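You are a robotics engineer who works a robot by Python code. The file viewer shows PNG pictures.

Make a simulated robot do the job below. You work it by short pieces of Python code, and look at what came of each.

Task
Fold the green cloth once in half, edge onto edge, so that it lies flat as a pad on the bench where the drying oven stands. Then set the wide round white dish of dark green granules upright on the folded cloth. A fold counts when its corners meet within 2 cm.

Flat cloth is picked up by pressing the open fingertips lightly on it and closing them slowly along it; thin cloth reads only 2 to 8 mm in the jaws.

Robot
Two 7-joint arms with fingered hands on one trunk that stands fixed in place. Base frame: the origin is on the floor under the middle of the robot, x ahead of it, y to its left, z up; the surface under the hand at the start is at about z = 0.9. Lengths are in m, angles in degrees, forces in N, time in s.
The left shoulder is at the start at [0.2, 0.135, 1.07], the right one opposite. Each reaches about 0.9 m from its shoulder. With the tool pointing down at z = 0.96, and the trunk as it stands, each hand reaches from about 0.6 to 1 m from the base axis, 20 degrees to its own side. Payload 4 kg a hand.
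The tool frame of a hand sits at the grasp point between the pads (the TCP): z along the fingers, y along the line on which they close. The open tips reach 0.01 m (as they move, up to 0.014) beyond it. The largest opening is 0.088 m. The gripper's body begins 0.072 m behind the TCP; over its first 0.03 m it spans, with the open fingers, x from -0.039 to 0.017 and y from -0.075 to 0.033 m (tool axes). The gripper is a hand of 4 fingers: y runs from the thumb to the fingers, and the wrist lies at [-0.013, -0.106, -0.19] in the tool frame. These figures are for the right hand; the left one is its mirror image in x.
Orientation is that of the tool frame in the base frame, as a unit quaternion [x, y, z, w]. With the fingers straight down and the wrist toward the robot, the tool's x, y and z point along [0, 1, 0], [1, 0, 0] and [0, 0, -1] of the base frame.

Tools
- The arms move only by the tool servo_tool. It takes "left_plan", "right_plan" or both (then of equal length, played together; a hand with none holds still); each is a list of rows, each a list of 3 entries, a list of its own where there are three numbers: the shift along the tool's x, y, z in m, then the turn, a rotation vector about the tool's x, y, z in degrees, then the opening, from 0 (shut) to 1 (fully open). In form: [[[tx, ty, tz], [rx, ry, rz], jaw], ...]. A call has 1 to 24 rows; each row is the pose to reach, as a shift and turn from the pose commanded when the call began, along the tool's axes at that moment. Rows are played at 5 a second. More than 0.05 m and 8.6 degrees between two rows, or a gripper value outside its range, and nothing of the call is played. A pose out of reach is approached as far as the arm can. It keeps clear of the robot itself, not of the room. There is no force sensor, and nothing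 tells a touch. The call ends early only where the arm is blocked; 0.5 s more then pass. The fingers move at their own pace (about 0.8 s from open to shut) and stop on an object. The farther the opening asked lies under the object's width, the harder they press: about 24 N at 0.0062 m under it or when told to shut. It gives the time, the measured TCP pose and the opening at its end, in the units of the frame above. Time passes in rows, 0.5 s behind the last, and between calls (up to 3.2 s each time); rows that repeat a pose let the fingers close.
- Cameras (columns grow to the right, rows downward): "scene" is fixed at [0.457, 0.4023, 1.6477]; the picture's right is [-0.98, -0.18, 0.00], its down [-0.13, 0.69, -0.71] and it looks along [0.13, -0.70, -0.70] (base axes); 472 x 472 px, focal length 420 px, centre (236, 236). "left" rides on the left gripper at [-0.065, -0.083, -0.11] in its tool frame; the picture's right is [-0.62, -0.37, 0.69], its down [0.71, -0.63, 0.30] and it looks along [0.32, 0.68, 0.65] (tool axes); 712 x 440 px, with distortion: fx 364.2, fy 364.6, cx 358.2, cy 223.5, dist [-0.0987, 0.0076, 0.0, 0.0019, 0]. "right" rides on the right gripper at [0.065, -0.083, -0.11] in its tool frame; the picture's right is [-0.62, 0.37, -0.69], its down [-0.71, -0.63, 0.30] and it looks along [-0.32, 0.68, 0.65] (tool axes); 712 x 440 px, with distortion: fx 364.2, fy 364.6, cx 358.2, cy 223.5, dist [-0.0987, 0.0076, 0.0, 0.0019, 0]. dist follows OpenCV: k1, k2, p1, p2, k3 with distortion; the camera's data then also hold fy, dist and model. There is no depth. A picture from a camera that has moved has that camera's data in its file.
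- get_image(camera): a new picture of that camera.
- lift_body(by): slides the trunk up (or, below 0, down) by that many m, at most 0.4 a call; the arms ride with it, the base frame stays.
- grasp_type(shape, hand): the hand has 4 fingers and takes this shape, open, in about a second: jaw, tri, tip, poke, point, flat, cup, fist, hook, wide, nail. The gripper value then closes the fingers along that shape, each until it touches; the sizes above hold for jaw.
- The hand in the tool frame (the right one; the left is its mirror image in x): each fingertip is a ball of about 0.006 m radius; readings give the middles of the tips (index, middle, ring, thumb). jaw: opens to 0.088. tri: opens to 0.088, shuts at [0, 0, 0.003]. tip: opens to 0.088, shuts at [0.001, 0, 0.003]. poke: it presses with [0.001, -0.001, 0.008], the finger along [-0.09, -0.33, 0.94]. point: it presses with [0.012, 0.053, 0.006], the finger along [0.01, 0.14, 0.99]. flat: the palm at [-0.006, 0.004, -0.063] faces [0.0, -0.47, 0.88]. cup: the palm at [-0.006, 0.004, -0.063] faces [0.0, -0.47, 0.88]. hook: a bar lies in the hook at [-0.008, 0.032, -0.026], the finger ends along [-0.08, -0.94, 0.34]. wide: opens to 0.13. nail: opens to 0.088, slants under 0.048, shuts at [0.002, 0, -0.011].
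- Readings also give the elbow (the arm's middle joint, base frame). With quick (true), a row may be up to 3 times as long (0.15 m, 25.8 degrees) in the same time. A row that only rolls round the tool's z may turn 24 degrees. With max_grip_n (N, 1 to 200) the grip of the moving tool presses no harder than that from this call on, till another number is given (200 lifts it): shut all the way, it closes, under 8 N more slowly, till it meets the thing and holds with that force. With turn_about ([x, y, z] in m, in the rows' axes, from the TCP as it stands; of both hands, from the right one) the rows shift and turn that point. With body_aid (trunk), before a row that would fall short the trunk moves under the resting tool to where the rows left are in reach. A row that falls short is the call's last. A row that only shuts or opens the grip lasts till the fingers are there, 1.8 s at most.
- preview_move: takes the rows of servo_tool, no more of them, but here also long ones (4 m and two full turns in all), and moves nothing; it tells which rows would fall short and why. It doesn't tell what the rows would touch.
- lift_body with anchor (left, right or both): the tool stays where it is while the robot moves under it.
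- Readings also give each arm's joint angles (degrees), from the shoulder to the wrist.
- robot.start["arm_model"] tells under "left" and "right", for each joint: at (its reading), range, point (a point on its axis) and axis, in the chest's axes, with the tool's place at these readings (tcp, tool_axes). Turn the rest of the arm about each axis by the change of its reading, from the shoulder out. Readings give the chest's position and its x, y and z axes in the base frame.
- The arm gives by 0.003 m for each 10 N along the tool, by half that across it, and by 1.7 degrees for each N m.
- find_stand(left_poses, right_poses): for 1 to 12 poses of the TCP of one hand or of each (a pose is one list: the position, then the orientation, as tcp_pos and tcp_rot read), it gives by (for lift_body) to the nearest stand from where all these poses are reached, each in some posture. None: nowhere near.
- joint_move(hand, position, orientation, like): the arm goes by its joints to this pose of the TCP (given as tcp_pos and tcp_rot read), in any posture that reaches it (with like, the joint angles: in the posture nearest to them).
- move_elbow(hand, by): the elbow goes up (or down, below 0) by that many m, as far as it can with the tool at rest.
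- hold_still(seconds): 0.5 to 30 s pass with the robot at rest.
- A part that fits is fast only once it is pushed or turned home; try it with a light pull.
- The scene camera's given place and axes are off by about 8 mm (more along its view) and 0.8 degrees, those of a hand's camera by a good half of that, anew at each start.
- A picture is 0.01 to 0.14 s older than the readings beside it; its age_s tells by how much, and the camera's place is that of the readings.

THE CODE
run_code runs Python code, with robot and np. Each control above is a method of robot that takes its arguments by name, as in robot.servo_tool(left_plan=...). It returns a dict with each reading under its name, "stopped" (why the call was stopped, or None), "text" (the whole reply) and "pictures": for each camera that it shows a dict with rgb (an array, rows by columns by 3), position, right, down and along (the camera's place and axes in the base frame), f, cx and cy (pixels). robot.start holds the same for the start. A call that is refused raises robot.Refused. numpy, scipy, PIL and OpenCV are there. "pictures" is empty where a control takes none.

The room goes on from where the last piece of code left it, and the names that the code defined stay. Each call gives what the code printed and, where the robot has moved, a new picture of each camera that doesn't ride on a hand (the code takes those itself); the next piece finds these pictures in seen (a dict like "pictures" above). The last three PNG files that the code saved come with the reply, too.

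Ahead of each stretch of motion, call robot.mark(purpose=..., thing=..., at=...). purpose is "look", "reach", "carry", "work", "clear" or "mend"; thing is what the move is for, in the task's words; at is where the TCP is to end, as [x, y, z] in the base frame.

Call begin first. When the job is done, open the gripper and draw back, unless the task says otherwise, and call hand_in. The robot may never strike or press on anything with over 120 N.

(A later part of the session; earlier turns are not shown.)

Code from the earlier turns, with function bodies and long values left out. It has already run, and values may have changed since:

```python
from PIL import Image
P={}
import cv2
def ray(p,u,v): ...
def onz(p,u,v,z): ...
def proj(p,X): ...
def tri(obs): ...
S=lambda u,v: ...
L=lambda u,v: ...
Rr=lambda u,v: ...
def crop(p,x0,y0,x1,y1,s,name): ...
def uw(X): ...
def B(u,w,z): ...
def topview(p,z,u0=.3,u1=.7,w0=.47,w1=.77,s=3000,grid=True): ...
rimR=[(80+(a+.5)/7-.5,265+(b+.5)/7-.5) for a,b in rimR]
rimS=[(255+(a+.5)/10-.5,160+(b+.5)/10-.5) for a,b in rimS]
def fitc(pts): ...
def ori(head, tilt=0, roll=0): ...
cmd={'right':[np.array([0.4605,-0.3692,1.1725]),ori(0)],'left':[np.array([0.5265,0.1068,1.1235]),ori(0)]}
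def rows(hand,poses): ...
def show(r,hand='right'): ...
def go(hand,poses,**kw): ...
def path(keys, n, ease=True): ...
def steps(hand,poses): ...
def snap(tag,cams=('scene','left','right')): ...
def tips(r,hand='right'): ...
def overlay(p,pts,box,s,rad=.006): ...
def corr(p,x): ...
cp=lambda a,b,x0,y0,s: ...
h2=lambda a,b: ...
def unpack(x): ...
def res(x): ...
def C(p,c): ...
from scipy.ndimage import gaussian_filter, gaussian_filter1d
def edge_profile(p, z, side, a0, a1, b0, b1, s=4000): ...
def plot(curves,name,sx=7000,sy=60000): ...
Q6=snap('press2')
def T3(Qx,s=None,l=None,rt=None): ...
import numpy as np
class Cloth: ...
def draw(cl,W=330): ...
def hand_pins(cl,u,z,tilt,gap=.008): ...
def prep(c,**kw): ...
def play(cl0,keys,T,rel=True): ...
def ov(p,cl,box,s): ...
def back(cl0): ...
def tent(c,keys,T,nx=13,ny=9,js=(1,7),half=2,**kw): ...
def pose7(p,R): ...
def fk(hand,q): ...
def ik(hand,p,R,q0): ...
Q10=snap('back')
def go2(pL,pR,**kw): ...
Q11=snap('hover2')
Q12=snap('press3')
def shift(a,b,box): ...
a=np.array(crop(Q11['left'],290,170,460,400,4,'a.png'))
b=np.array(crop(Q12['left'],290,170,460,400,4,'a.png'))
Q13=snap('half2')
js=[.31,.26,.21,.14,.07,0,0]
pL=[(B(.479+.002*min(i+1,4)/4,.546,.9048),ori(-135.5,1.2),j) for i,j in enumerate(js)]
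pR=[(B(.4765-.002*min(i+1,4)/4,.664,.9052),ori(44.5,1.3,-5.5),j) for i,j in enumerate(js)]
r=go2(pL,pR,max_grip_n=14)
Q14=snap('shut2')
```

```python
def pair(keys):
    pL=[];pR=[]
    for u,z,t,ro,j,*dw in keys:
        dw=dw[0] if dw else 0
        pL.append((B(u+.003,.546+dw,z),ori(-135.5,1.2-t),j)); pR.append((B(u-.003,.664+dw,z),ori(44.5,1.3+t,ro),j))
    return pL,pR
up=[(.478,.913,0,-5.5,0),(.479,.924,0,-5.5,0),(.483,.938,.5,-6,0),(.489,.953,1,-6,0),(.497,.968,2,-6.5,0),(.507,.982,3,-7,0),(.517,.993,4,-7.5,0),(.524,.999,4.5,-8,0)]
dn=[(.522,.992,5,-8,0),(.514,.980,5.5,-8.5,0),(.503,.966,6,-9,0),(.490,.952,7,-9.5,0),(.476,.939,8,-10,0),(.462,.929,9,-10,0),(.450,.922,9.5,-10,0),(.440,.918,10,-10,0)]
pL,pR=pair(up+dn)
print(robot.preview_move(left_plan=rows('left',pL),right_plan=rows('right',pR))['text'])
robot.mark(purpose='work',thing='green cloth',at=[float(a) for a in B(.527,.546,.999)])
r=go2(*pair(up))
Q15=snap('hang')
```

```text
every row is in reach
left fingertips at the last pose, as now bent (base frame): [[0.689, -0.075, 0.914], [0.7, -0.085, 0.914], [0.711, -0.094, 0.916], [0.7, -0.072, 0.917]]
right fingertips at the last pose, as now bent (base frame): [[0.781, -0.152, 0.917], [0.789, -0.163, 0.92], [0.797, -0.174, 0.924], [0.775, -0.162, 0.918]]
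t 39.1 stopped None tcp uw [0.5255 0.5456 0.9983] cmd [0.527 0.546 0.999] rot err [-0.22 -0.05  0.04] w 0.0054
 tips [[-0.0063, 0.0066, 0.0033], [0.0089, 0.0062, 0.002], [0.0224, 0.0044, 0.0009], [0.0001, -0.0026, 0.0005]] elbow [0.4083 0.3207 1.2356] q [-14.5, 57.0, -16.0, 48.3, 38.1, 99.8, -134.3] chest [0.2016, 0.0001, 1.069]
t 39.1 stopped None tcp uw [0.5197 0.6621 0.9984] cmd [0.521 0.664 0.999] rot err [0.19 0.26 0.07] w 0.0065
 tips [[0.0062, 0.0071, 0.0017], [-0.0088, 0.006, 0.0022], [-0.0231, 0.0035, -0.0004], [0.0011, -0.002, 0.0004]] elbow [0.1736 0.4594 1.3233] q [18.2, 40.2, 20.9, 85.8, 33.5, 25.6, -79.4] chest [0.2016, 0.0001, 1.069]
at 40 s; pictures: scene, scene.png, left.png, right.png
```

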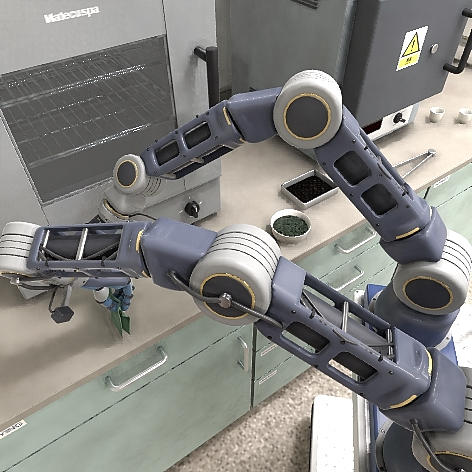

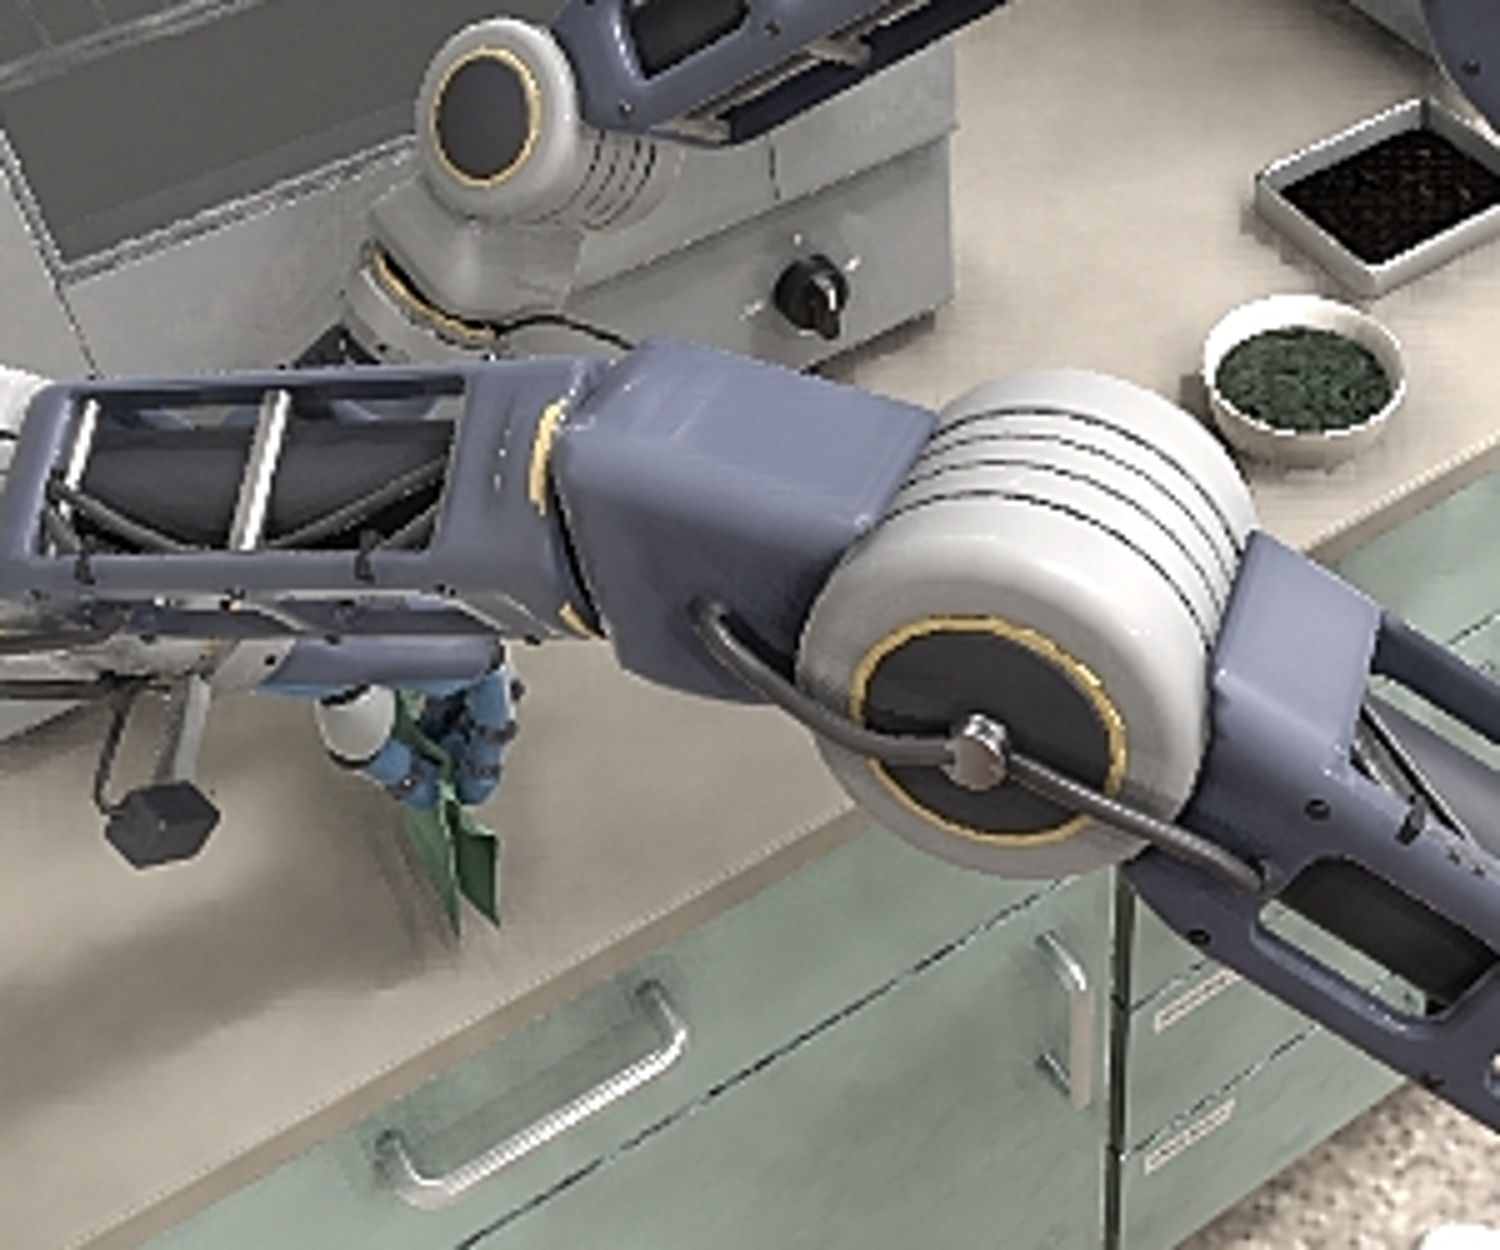

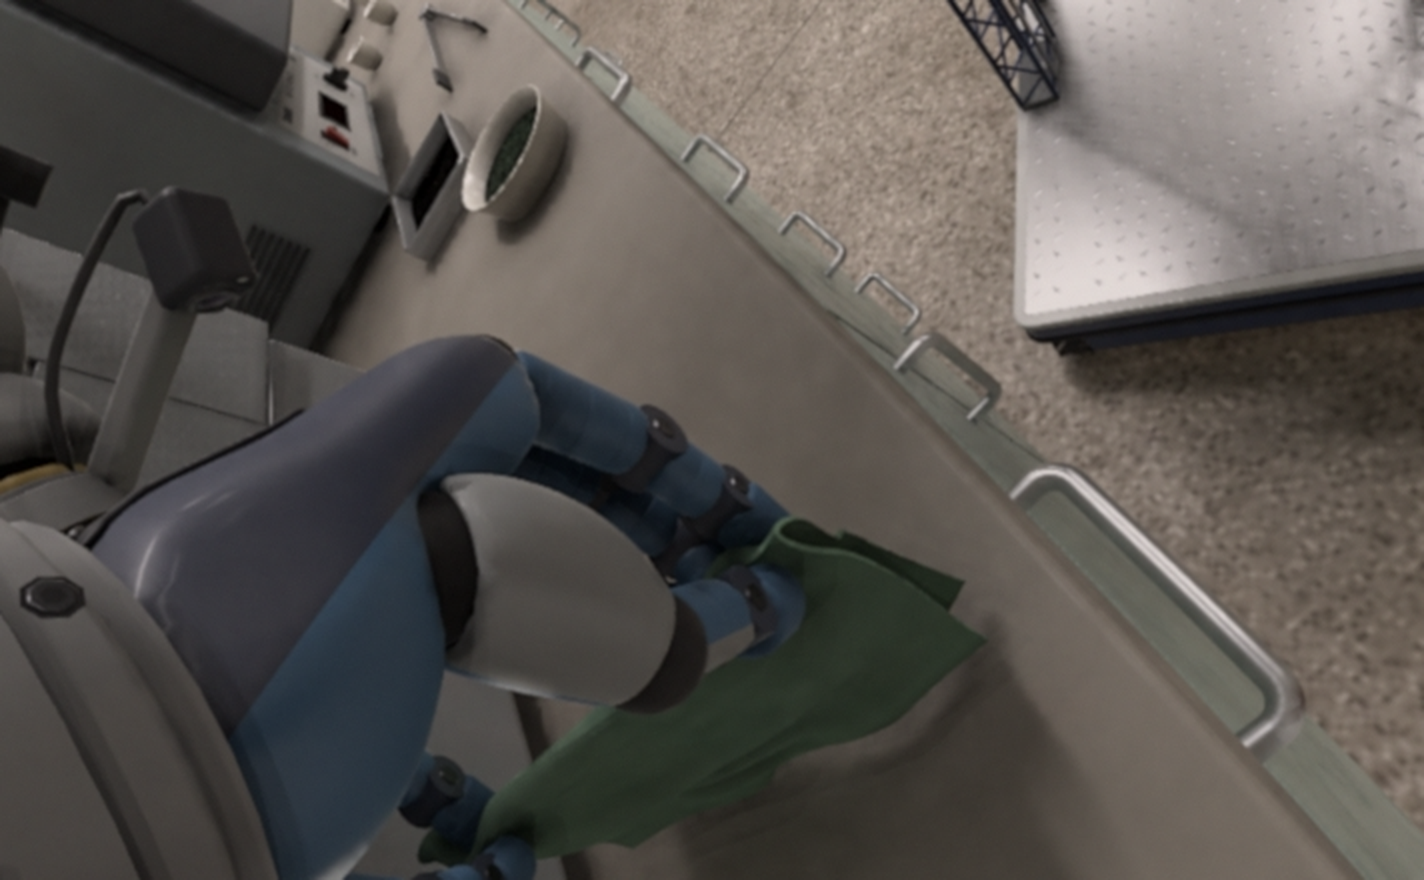

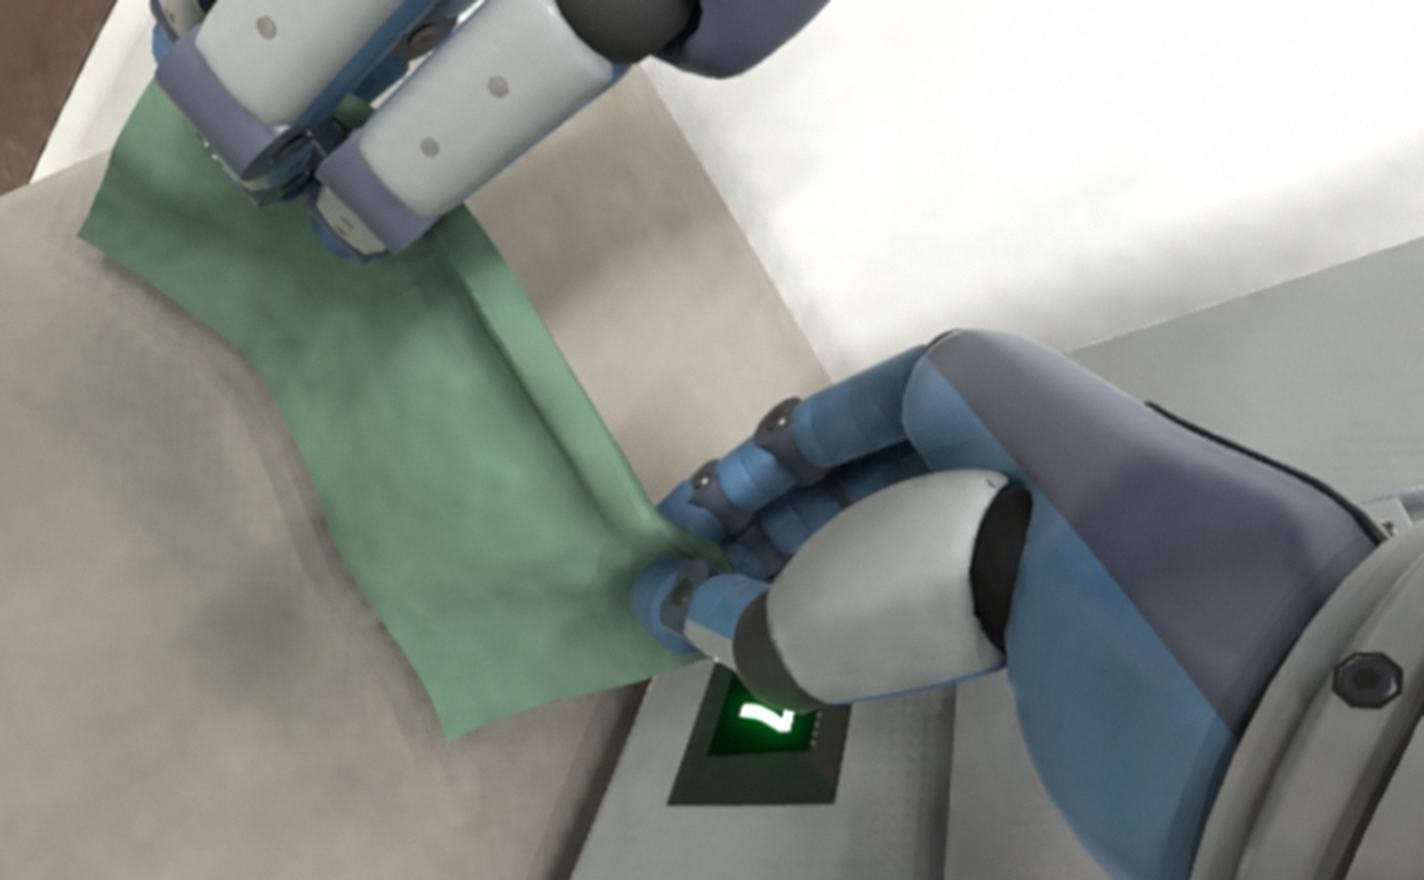

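```python
def T3(Qx,s=None,l=None,rt=None):
    o=[]
    if s: o.append((C(Qx['scene'],'scene'),*cp(*s,30,150,5)))
    if l: o.append((C(Qx['left'],'left'),*h2(*l)))
    if rt: o.append((C(Qx['right'],'right'),*h2(*rt)))
    X,e=tri(o); return uw(X),e
print('C',T3(Q15,(498,927),(965,582),(77,235)))
print('D',T3(Q15,(457,936),(986,640)))
print('loop',T3(Q15,(447,785),(780,520)))
for z in (.905,.91,.915,.92): print(z,'B',uw(onz(C(Q15['right'],'right'),*h2(448,742),z)),'A',uw(onz(C(Q15['left'],'left'),*h2(635,847),z)),'mid',uw(onz(C(Q15['right'],'right'),*h2(270,390),z)))
```

```text
C (array([0.5251, 0.5323, 0.916 ]), [0.0014, 0.0022, 0.0016])
D (array([0.5408, 0.536 , 0.9186]), [0.0009, 0.0009])
loop (array([0.5281, 0.5285, 1.013 ]), [0.0022, 0.0022])
0.905 B [0.5046 0.6862 0.905 ] A [0.5094 0.7026 0.905 ] mid [0.5421 0.5857 0.905 ]
0.91 B [0.5026 0.6835 0.91  ] A [0.5117 0.6973 0.91  ] mid [0.5391 0.5856 0.91  ]
0.915 B [0.5006 0.6807 0.915 ] A [0.5139 0.6921 0.915 ] mid [0.5361 0.5855 0.915 ]
0.92 B [0.4986 0.6779 0.92  ] A [0.5161 0.6868 0.92  ] mid [0.5332 0.5854 0.92  ]
at 40 s; pictures: none, as the robot has not moved
```

```python
dn=[(.524,.993,4.5,-8,0),(.519,.985,4.5,-8.5,0),(.508,.980,5,-9,0),(.495,.975,5,-9.5,0),(.481,.967,5.5,-10,0),(.467,.956,6,-10.5,0),(.454,.944,6.5,-11,0),(.442,.933,7,-11,0),(.432,.924,7.5,-11,0),(.424,.919,8,-11,0),(.420,.917,8,-11,0)]
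robot.mark(purpose='work',thing='green cloth',at=[float(a) for a in B(.423,.546,.917)])
r=go2(*pair(dn))
Q16=snap('laid')
```

```text
t 42.7 stopped None tcp uw [0.4216 0.5474 0.9154] cmd [0.423 0.546 0.917] rot err [ 0.01 -0.36  0.15] w 0.0054
 tips [[-0.0063, 0.0066, 0.0033], [0.0089, 0.0062, 0.002], [0.0224, 0.0044, 0.0009], [0.0001, -0.0026, 0.0005]] elbow [0.3372 0.3287 1.2715] q [-27.3, 50.6, -16.9, 76.7, 39.7, 76.3, -138.4] chest [0.2014, -0.0002, 1.0692]
t 42.7 stopped None tcp uw [0.4168 0.6639 0.9172] cmd [0.417 0.664 0.917] rot err [0.38 0.13 0.1 ] w 0.0065
 tips [[0.0062, 0.0071, 0.0017], [-0.0092, 0.0064, 0.0026], [-0.0231, 0.0035, -0.0004], [0.0011, -0.002, 0.0004]] elbow [0.0543 0.5252 1.2875] q [48.9, 49.3, 48.0, 107.0, 35.3, 4.8, -104.6] chest [0.2014, -0.0002, 1.0692]
at 43 s; pictures: scene, scene.png, left.png, right.png
```

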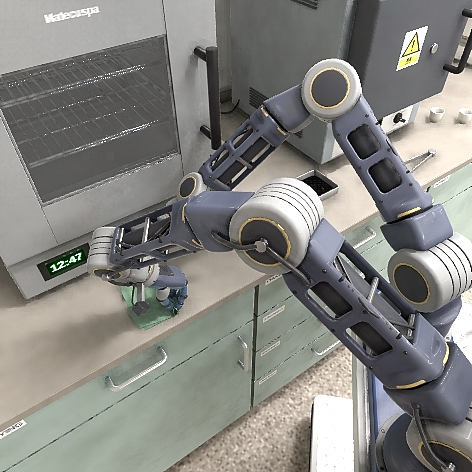

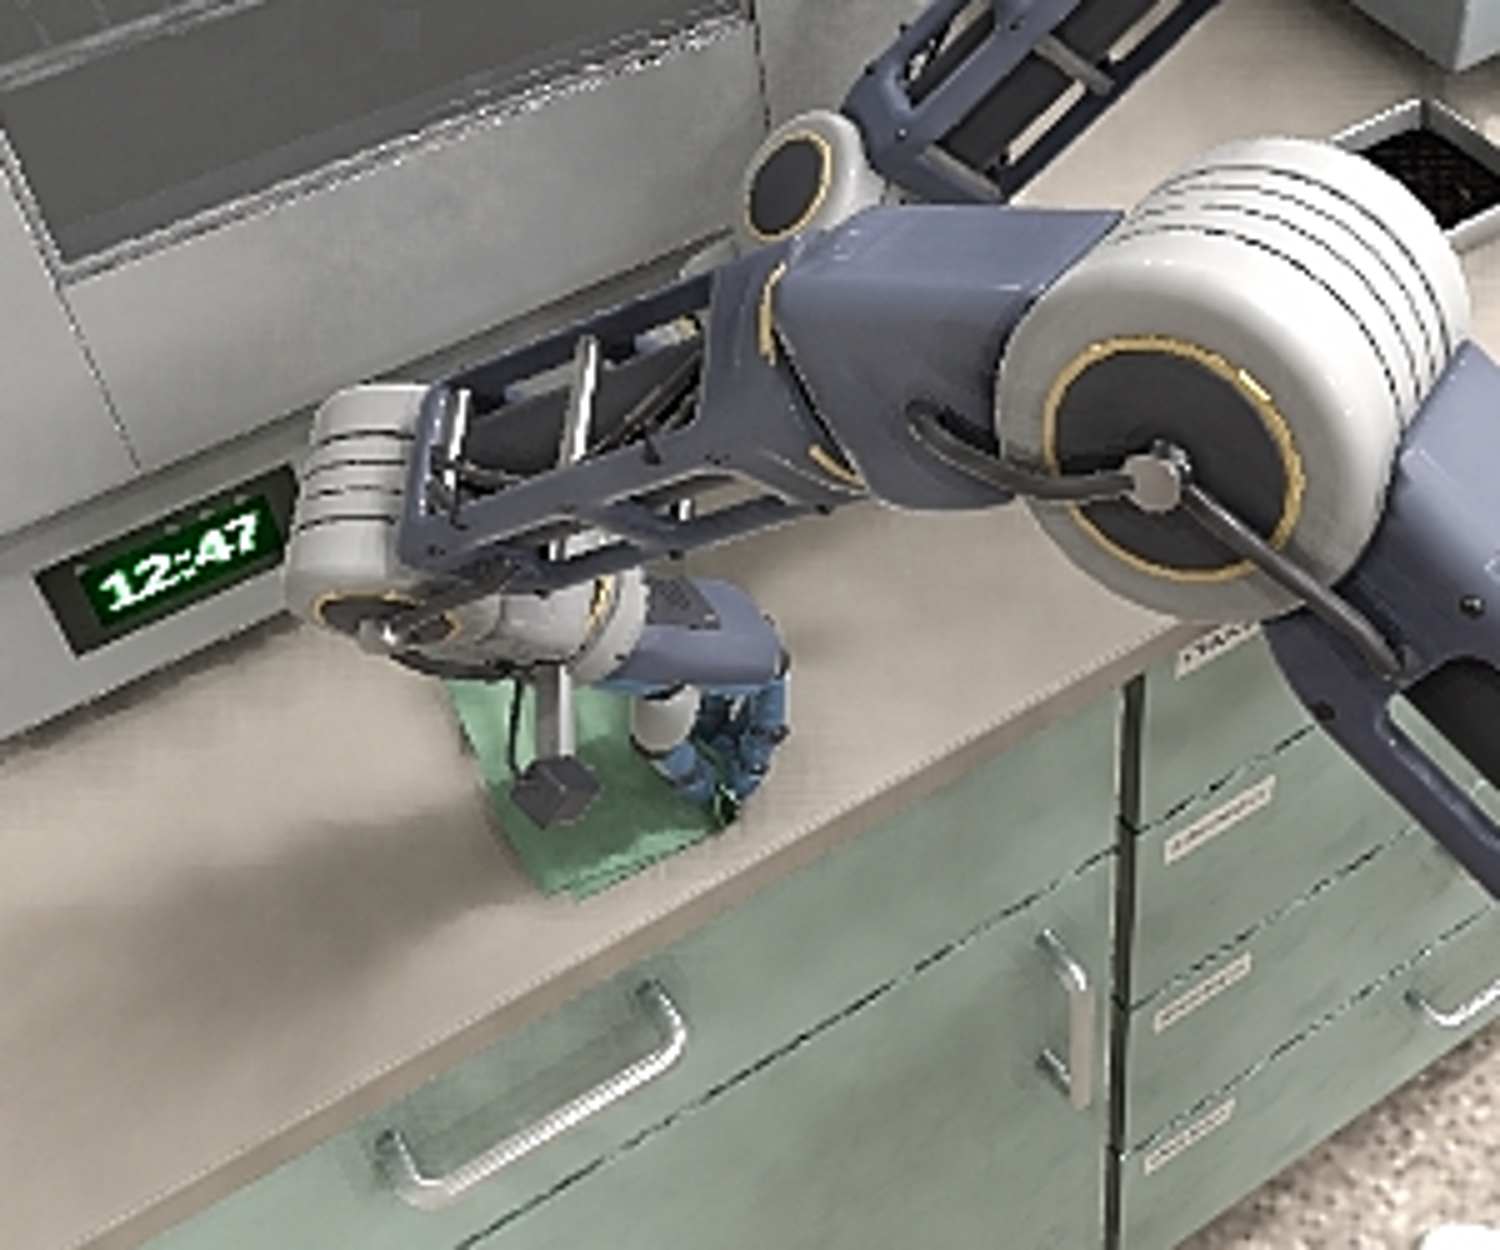

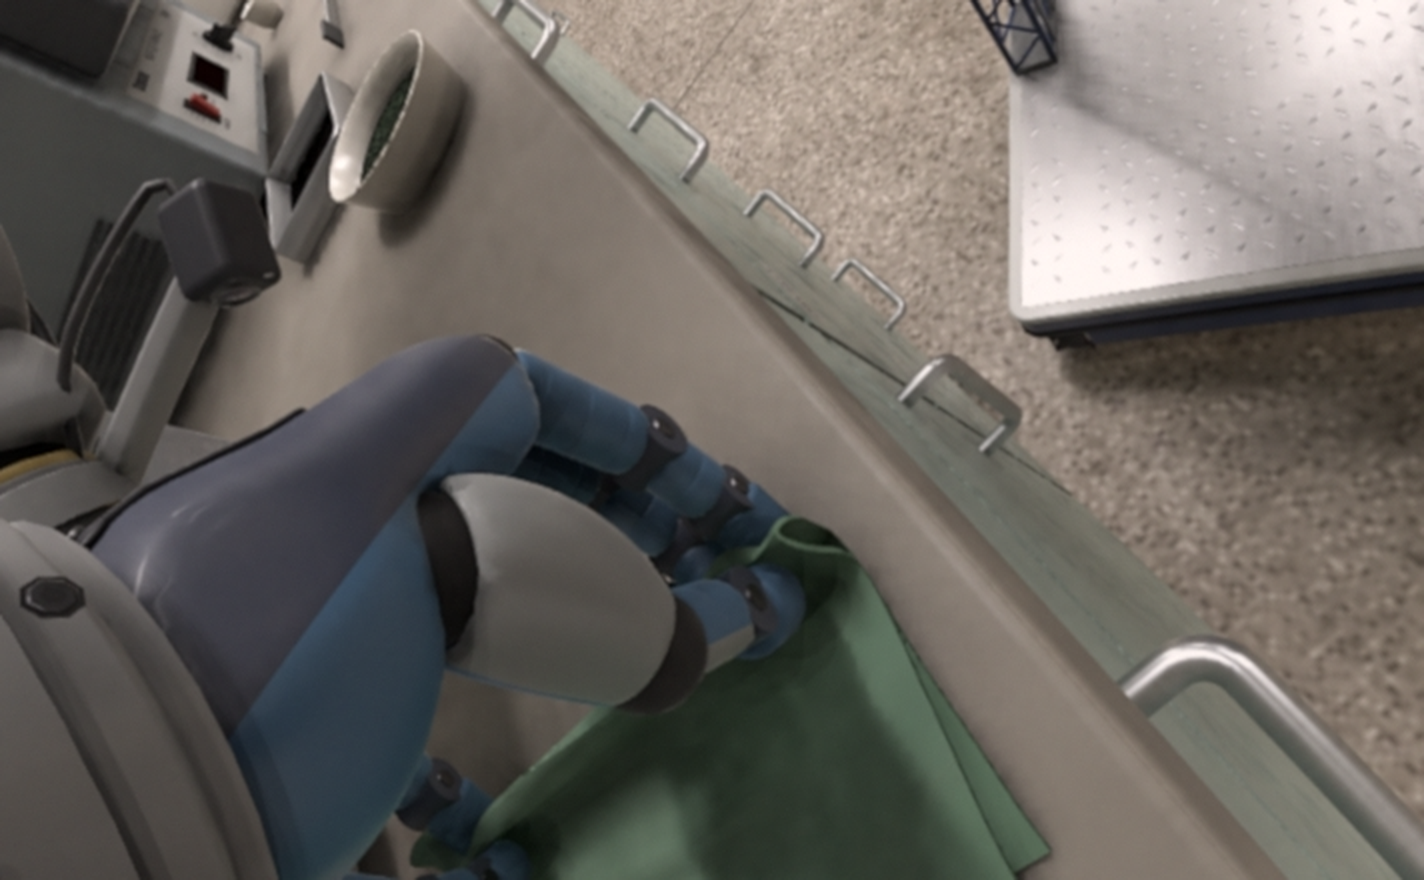

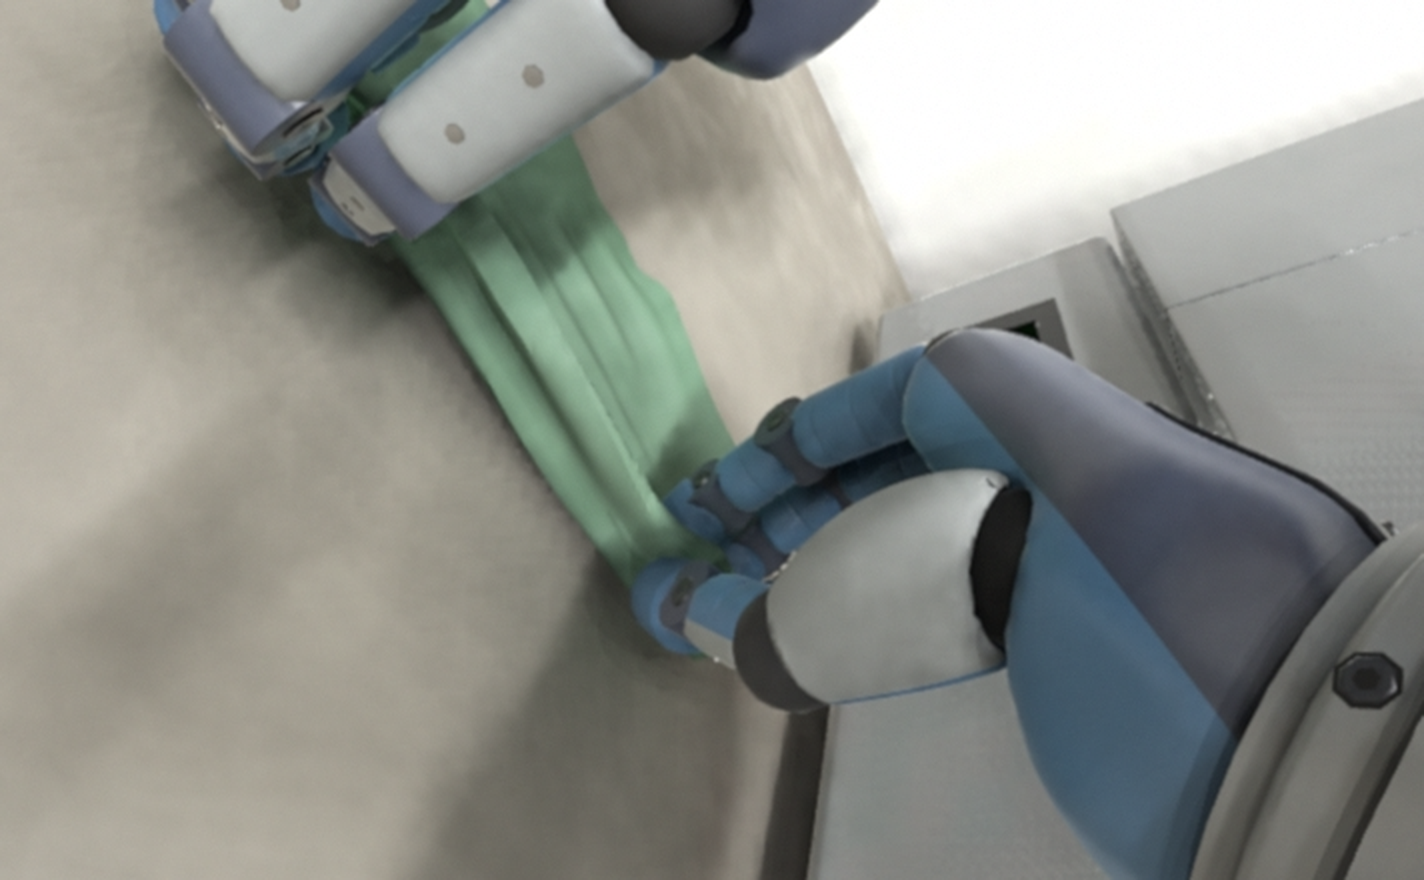

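```python
for n,q in dict(D=(546,895),C=(578,897)).items(): print(n,uw(onz(C(Q16['scene'],'scene'),*cp(*q,30,150,5),.902)))
def circ(c,R,z,n=90):
    a=np.linspace(0,2*np.pi,n); return np.array([B(c[0]+R*np.cos(t),c[1]+R*np.sin(t),z) for t in a])
def ovl(p,curves,box,s,gain=1):
    x0,y0,x1,y1=box
    im=np.array(Image.fromarray(p['rgb'][y0:y1,x0:x1]).resize((int((x1-x0)*s),int((y1-y0)*s)),Image.BICUBIC))
    im=np.clip(im*float(gain),0,255).astype(np.uint8)
    for X in curves: cv2.polylines(im,[((proj(p,X)-[x0,y0]+.5)*s).astype(np.int32)],False,(255,0,0),1)
    return im
for z in (.93,.935,.94):
    x,_=fitc([onz(C(P['right'],'right'),*q,z) for q in rimR]); y,_=fitc([onz(C(P['scene'],'scene'),*q,z) for q in rimS]); print(z,uw([*x[:2],z]),x[2],uw([*y[:2],z]),y[2])
x,_=fitc([onz(C(P['right'],'right'),*q,.935) for q in rimR]); dc=uw([*x[:2],0])[:2]
cs=[circ(dc,x[2],.935),circ(dc,.04,.9)]
Image.fromarray(np.hstack([ovl(C(Q16['left'],'left'),cs,(150,0,250,125),7,1.5),ovl(C(Q15['scene'],'scene'),cs,(260,195,320,255),7)[:420].repeat(1,0).copy() if False else cv2.resize(ovl(C(Q15['scene'],'scene'),cs,(262,190,318,260),12.5),(700,875))])).save('a.png')
print('furnace corner',uw(onz(C(P['scene'],'scene'),*cp(965,492,0,0,3),.91)),'tray corner',uw(onz(C(P['right'],'right'),*h2(402,835),.925)))
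sL=uw(cmd['left'][0]); sR=uw(cmd['right'][0])
relL,relR=pair([(.419,.9175,8,-11,.12),(.417,.9185,8,-11,.26),(.415,.921,8,-11,.40),(.414,.927,7.5,-11,.48),(.414,.940,6,-11,.5,-.002)])
kL=[(.417,.544,.940,-135.5,-4.8,0,.5),(.425,.52,.98,-125,-3,0,.6),(.45,.40,1.075,-75,0,0,.9),(.46,.29,1.12,-20,0,0,1)]
kR=[(.411,.662,.940,44.5,7.3,-11,.5),(.411,.645,.972,42,3,-9,.6),(.385,.60,1.0,34,0,-4,.8),(.24,.572,1.01,25,0,0,1),(.10,.578,1.0,25,0,0,1)]
pL=relL+path(kL,19); pR=relR+path(kR,19)
print(steps('left',pL),steps('right',pR))
print(robot.preview_move(left_plan=rows('left',pL),right_plan=rows('right',pR))['text'])
q=np.array(r['right_joint angles'],float)
def hclear(q):
    pts=fk('right',q)[2]; a,b=uw(pts[3]),uw(pts[5]); s=a+(b-a)*np.linspace(0,1,50)[:,None]
    d=np.sqrt((s[:,0]-.214)**2+(s[:,1]-.68)**2+np.maximum(0,1.156-s[:,2])**2); return d.min()
print('now',hclear(q))
for p,R,j in pR:
    q,e=ik('right',p,R,q); print(q.round(0),round(hclear(q),3),uw(fk('right',q)[2][5]).round(3))
```

```text
D [0.5024 0.5434 0.902 ]
C [0.4921 0.535  0.902 ]
0.93 [0.0683 0.5845 0.93  ] 0.049898385880300246 [0.0668 0.5854 0.93  ] 0.051339272536673225
0.935 [0.068  0.5831 0.935 ] 0.04919504942808467 [0.0706 0.5816 0.935 ] 0.050978682661510996
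0.94 [0.0678 0.5816 0.94  ] 0.048491712975866755 [0.0744 0.5778 0.94  ] 0.05061809278636807
furnace corner [-0.1876  0.7419  0.91  ] tray corner [-0.0093  0.6169  0.925 ]
(np.float64(0.025473541335739244), np.float64(7.241937283091564)) (np.float64(0.0268174865858433), np.float64(4.4205356824144895))
every row is in reach
left fingertips at the last pose, as now bent (base frame): [[0.534, 0.111, 1.116], [0.538, 0.126, 1.117], [0.541, 0.14, 1.118], [0.527, 0.12, 1.119]]
right fingertips at the last pose, as now bent (base frame): [[0.483, -0.33, 0.998], [0.489, -0.344, 0.998], [0.492, -0.358, 1.0], [0.476, -0.338, 1.0]]
now 0.07393144738922654
[  49.   50.   48.  107.   35.    5. -105.] 0.072 [0.281 0.639 1.087]
[  49.   49.   48.  107.   35.    5. -105.] 0.072 [0.279 0.639 1.088]
[  50.   49.   48.  107.   35.    6. -105.] 0.071 [0.277 0.639 1.09 ]
[  49.   47.   47.  107.   35.    7. -104.] 0.07 [0.278 0.639 1.097]
[  46.   44.   44.  107.   36.    9. -101.] 0.073 [0.282 0.637 1.114]
[ 44.  41.  42. 106.  36.  11. -99.] 0.077 [0.285 0.635 1.124]
[ 40.  37.  37. 106.  36.  14. -94.] 0.088 [0.292 0.629 1.141]
[ 36.  33.  32. 107.  35.  17. -88.] 0.102 [0.298 0.618 1.161]
[ 33.  28.  29. 110.  36.  18. -82.] 0.115 [0.295 0.598 1.179]
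[ 34.  24.  28. 114.  37.  19. -79.] 0.121 [0.284 0.581 1.189]
[ 36.  22.  30. 117.  40.  19. -80.] 0.12 [0.268 0.572 1.193]
[ 41.  19.  32. 120.  43.  19. -82.] 0.12 [0.247 0.565 1.195]
[ 46.  17.  34. 123.  47.  20. -86.] 0.122 [0.223 0.558 1.197]
[ 50.  14.  35. 127.  51.  22. -91.] 0.128 [0.197 0.553 1.198]
[ 55.  12.  35. 129.  55.  24. -95.] 0.138 [0.17  0.549 1.199]
[  59.   10.   34.  131.   56.   27. -100.] 0.149 [0.145 0.548 1.2  ]
[  62.    9.   33.  132.   57.   30. -104.] 0.162 [0.121 0.548 1.2  ]
[  65.    9.   31.  133.   57.   33. -107.] 0.177 [0.097 0.548 1.199]
[  67.    8.   29.  134.   56.   35. -110.] 0.193 [0.073 0.548 1.198]
[  70.    8.   27.  134.   55.   38. -113.] 0.21 [0.049 0.549 1.196]
[  72.    9.   26.  134.   54.   40. -115.] 0.226 [0.029 0.55  1.194]
[  74.    9.   25.  133.   53.   41. -117.] 0.238 [0.013 0.552 1.192]
[  75.   10.   24.  133.   52.   42. -118.] 0.247 [0.002 0.553 1.191]
[  75.   10.   23.  133.   52.   42. -119.] 0.252 [-0.004  0.554  1.19 ]
at 43 s; pictures: scene, a.png
```

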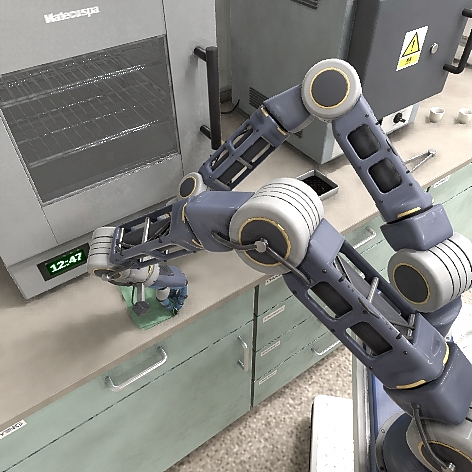

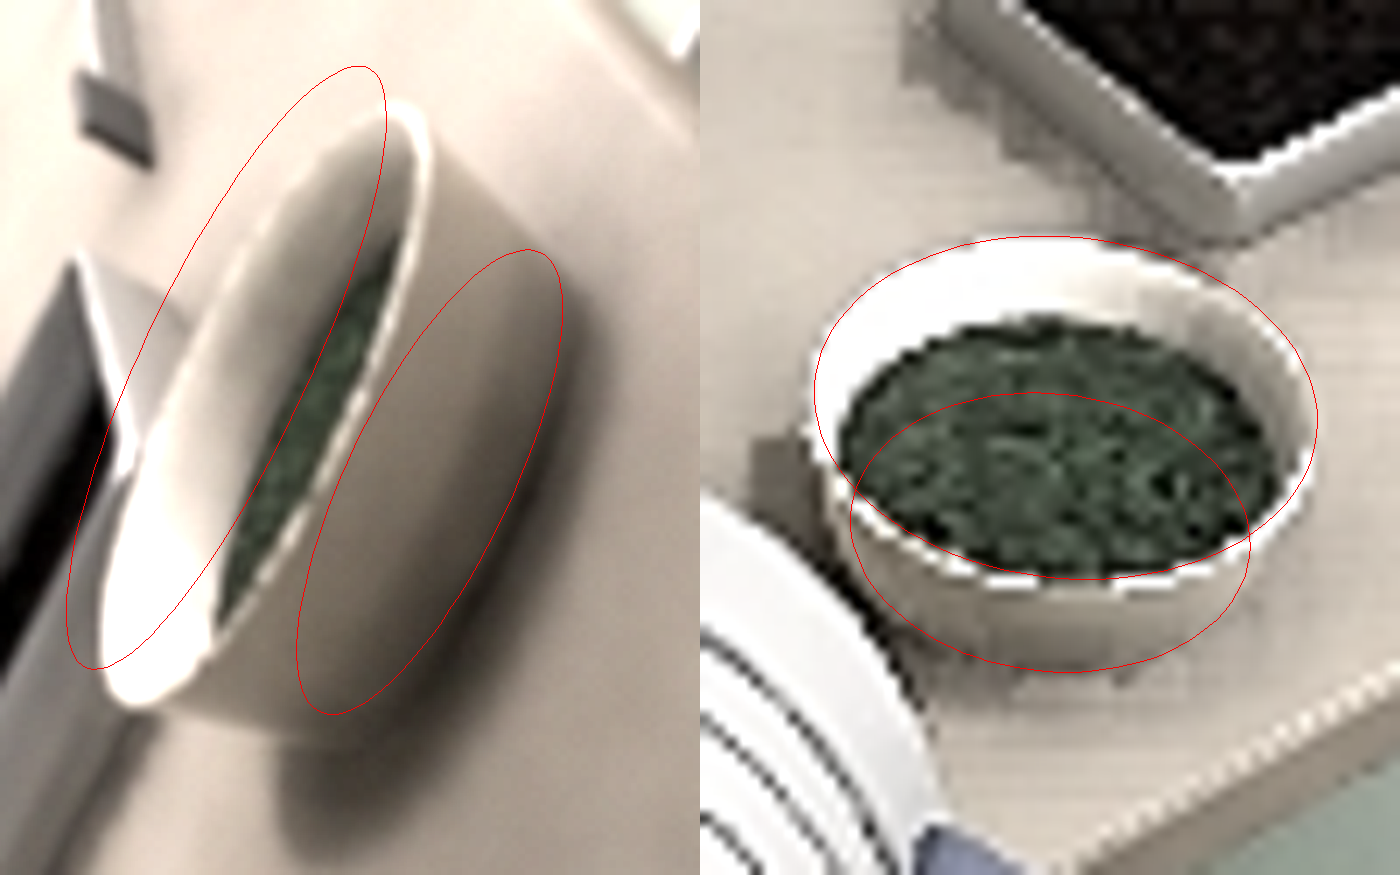

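```python
relL,relR=pair([(.418,.917,7,-11.5,.14),(.413,.917,5,-12.5,.28),(.408,.918,3,-13,.42),(.405,.924,1.5,-13,.50),(.404,.938,0,-13,.5,-.002)])
kL=[(.407,.544,.938,-135.5,1.2,0,.5),(.418,.52,.98,-125,0,0,.6),(.45,.40,1.075,-75,0,0,.9),(.46,.28,1.12,-20,0,0,1)]
kR=[(.401,.662,.938,44.5,1.3,-13,.5),(.400,.642,.972,41,0,-10,.6),(.372,.598,1.0,33,0,-4,.8),(.24,.572,1.01,25,0,0,1),(.085,.580,.995,25,0,0,1)]
pL=relL+path(kL,19); pR=relR+path(kR,19)
q=np.array(r['right_joint angles'],float); hc=[]
for p,R,j in pR:
    q,e=ik('right',p,R,q); hc.append(round(hclear(q),3))
print(hc,steps('left',pL),steps('right',pR))
pv=robot.preview_move(left_plan=rows('left',pL),right_plan=rows('right',pR))['text']; print(pv)
assert pv.startswith('every row') and min(hc)>=.072
robot.mark(purpose='clear',thing='green cloth',at=[float(a) for a in B(.085,.58,.995)])
r=go2(pL,pR)
Q17=snap('folded')
Image.fromarray(np.hstack([topview(C(Q17['left'],'left'),.903,.36,.54,.5,.72,4000),topview(C(Q17['scene'],'scene'),.903,.36,.54,.5,.72,4000)])).save('scene.png')
```

```text
[np.float64(0.074), np.float64(0.077), np.float64(0.08), np.float64(0.082), np.float64(0.086), np.float64(0.09), np.float64(0.096), np.float64(0.105), np.float64(0.113), np.float64(0.118), np.float64(0.118), np.float64(0.12), np.float64(0.124), np.float64(0.132), np.float64(0.144), np.float64(0.156), np.float64(0.17), np.float64(0.186), np.float64(0.203), np.float64(0.221), np.float64(0.238), np.float64(0.25), np.float64(0.259), np.float64(0.264)] (np.float64(0.026057662845739144), np.float64(7.216243869361903)) (np.float64(0.026897783595508606), np.float64(4.458069092437684))
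every row is in reach
left fingertips at the last pose, as now bent (base frame): [[0.527, 0.118, 1.116], [0.531, 0.133, 1.117], [0.534, 0.147, 1.118], [0.519, 0.128, 1.119]]
right fingertips at the last pose, as now bent (base frame): [[0.474, -0.342, 0.993], [0.48, -0.356, 0.993], [0.483, -0.37, 0.995], [0.467, -0.35, 0.995]]
t 48.0 stopped None tcp uw [0.4588 0.2798 1.1196] cmd [0.46 0.28 1.12] rot err [-0.03 -0.16  0.36] w 0.0823
 tips [[-0.0047, 0.0479, 0.0031], [0.009, 0.0501, 0.0024], [0.0232, 0.0498, 0.0004], [0.0007, -0.0503, 0.0009]] elbow [ 0.2038 -0.025   1.4252] q [-12.7, -18.1, -17.9, 134.7, 20.2, 30.5, -40.7] chest [0.2015, 0.0004, 1.0701]
t 48.0 stopped None tcp uw [0.0844 0.5805 0.9951] cmd [0.085 0.58  0.995] rot err [-0.1   0.06 -0.07] w 0.0871
 tips [[0.005, 0.0492, 0.0023], [-0.0084, 0.05, 0.0033], [-0.0229, 0.0516, 0.0001], [0.0004, -0.05, 0.0015]] elbow [0.0061 0.3314 1.4162] q [73.5, 10.9, 18.4, 132.3, 52.1, 43.7, -121.5] chest [0.2015, 0.0004, 1.0701]
at 48 s; pictures: scene, left.png, right.png, scene.png
```

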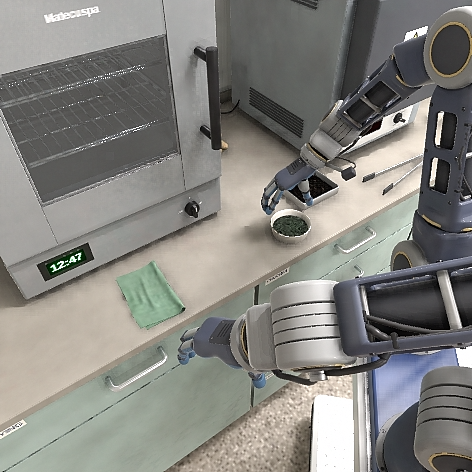

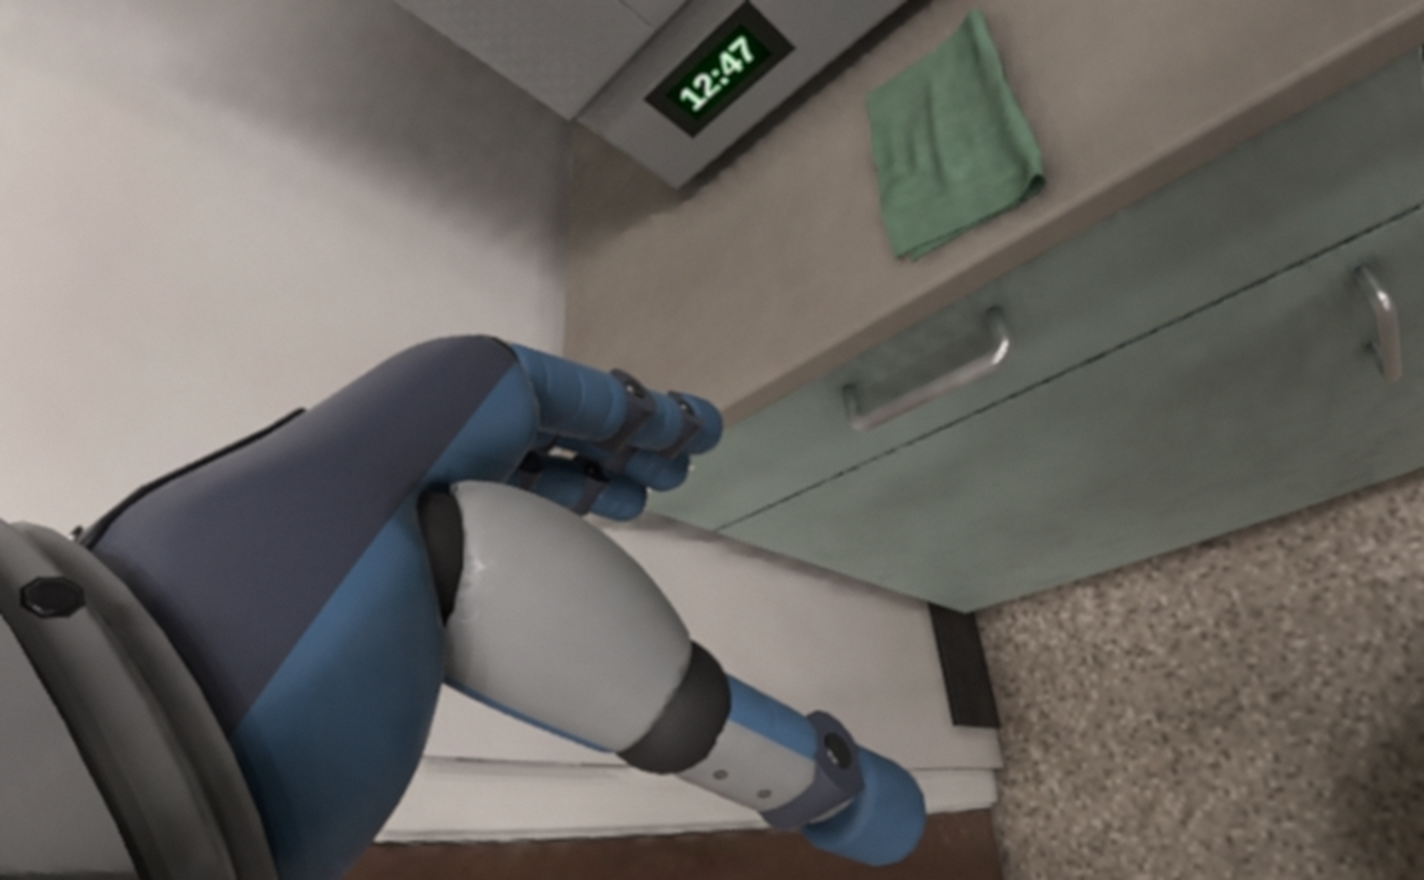

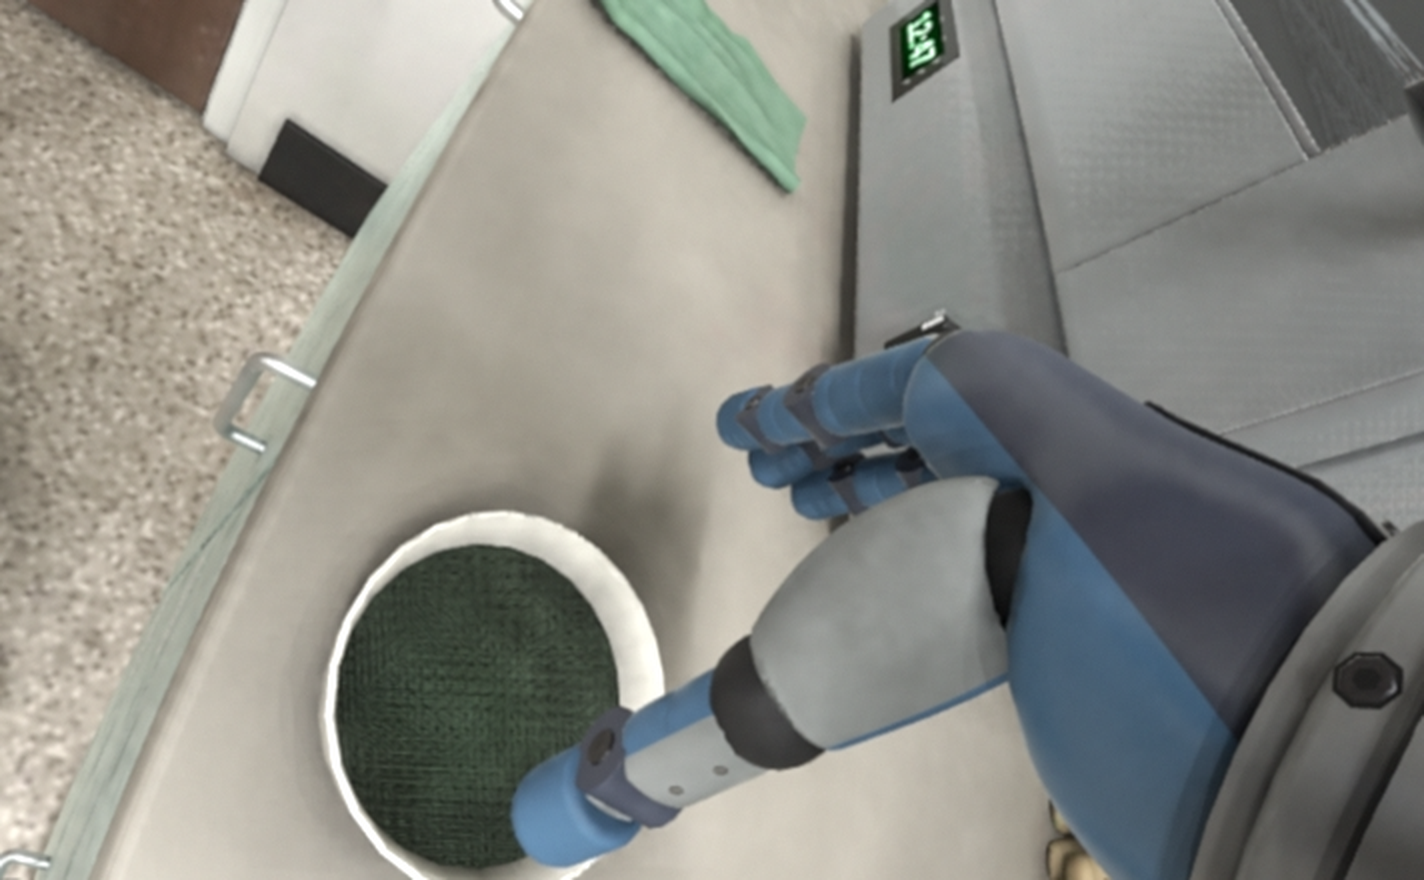

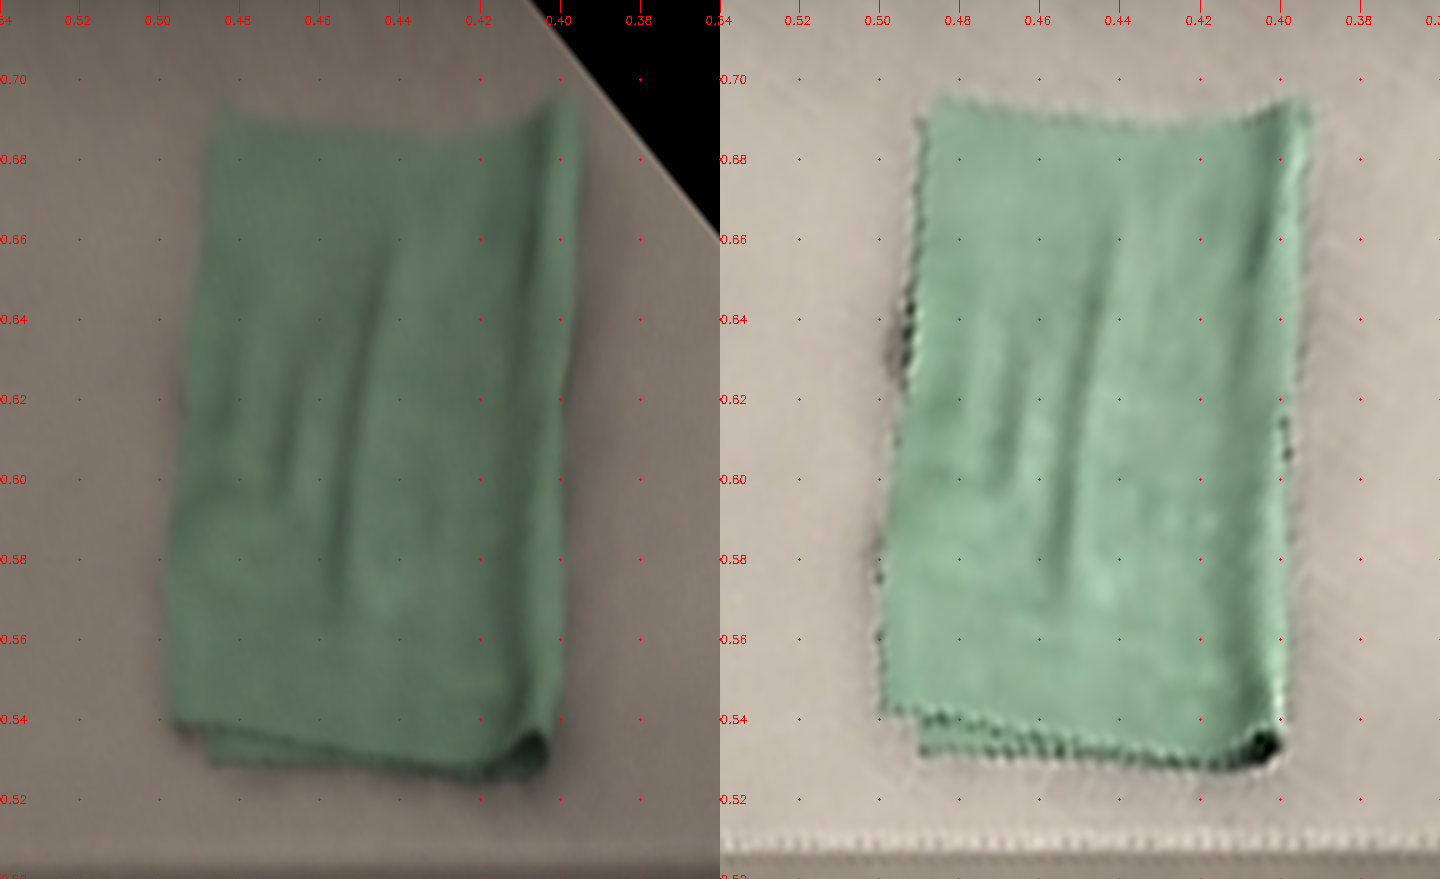

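```python
def avg(c,n=8):
    ps=[robot.get_image(camera=c)['pictures'][c] for _ in range(n)]
    p=dict(ps[-1]); p['rgb']=np.mean([x['rgb'].astype(float) for x in ps],0).round().astype(np.uint8); return p
AL,AS,AR=avg('left',4),avg('scene',4),avg('right',2)
a=ovl(AL,[],(420,0,535,140),7,1.7); b=ovl(AS,[],(105,250,195,340),980/90)
Image.fromarray(np.hstack([a[:979],b[:979]])).save('a.png')
Image.fromarray(ovl(AR,[],(290,0,420,110),9)).save('b.png')
# rim: outer edge of the white ring
g=AR['rgb'].astype(float).mean(2); pts=[]
from scipy.ndimage import map_coordinates
c0=np.array([246.,351.])
for a_ in np.radians(np.r_[np.arange(125,360,6)]):
    d=np.array([np.cos(a_),np.sin(a_)]); rs=np.arange(70,112,.25); v=map_coordinates(g,[c0[1]+rs*d[1],c0[0]+rs*d[0]],order=1,mode='nearest')
    gr=np.gradient(gaussian_filter1d(v,3)); k=np.argmin(gr); q=c0+rs[k]*d
    if q[1]<436: pts.append(q)
for z in (.926,.928,.93,.932,.934):
    x,e=fitc([onz(C(AR,'right'),*q,z) for q in pts]); y,_=fitc([onz(C(P['right'],'right'),*q,z) for q in rimR]); print(z,uw([*x[:2],z]),round(x[2],4),round(e,4),'| start',uw([*y[:2],z]),round(y[2],4))
```

```text
0.926 [0.0696 0.5858 0.926 ] 0.0503 0.0034 | start [0.0685 0.5857 0.926 ] 0.0505
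0.928 [0.0691 0.5847 0.928 ] 0.0497 0.0033 | start [0.0684 0.5851 0.928 ] 0.0502
0.93 [0.0687 0.5837 0.93  ] 0.0491 0.0033 | start [0.0683 0.5845 0.93  ] 0.0499
0.932 [0.0682 0.5826 0.932 ] 0.0486 0.0032 | start [0.0682 0.5839 0.932 ] 0.0496
0.934 [0.0678 0.5816 0.934 ] 0.048 0.0032 | start [0.0681 0.5834 0.934 ] 0.0493
at 48 s; pictures: a.png, b.png
```

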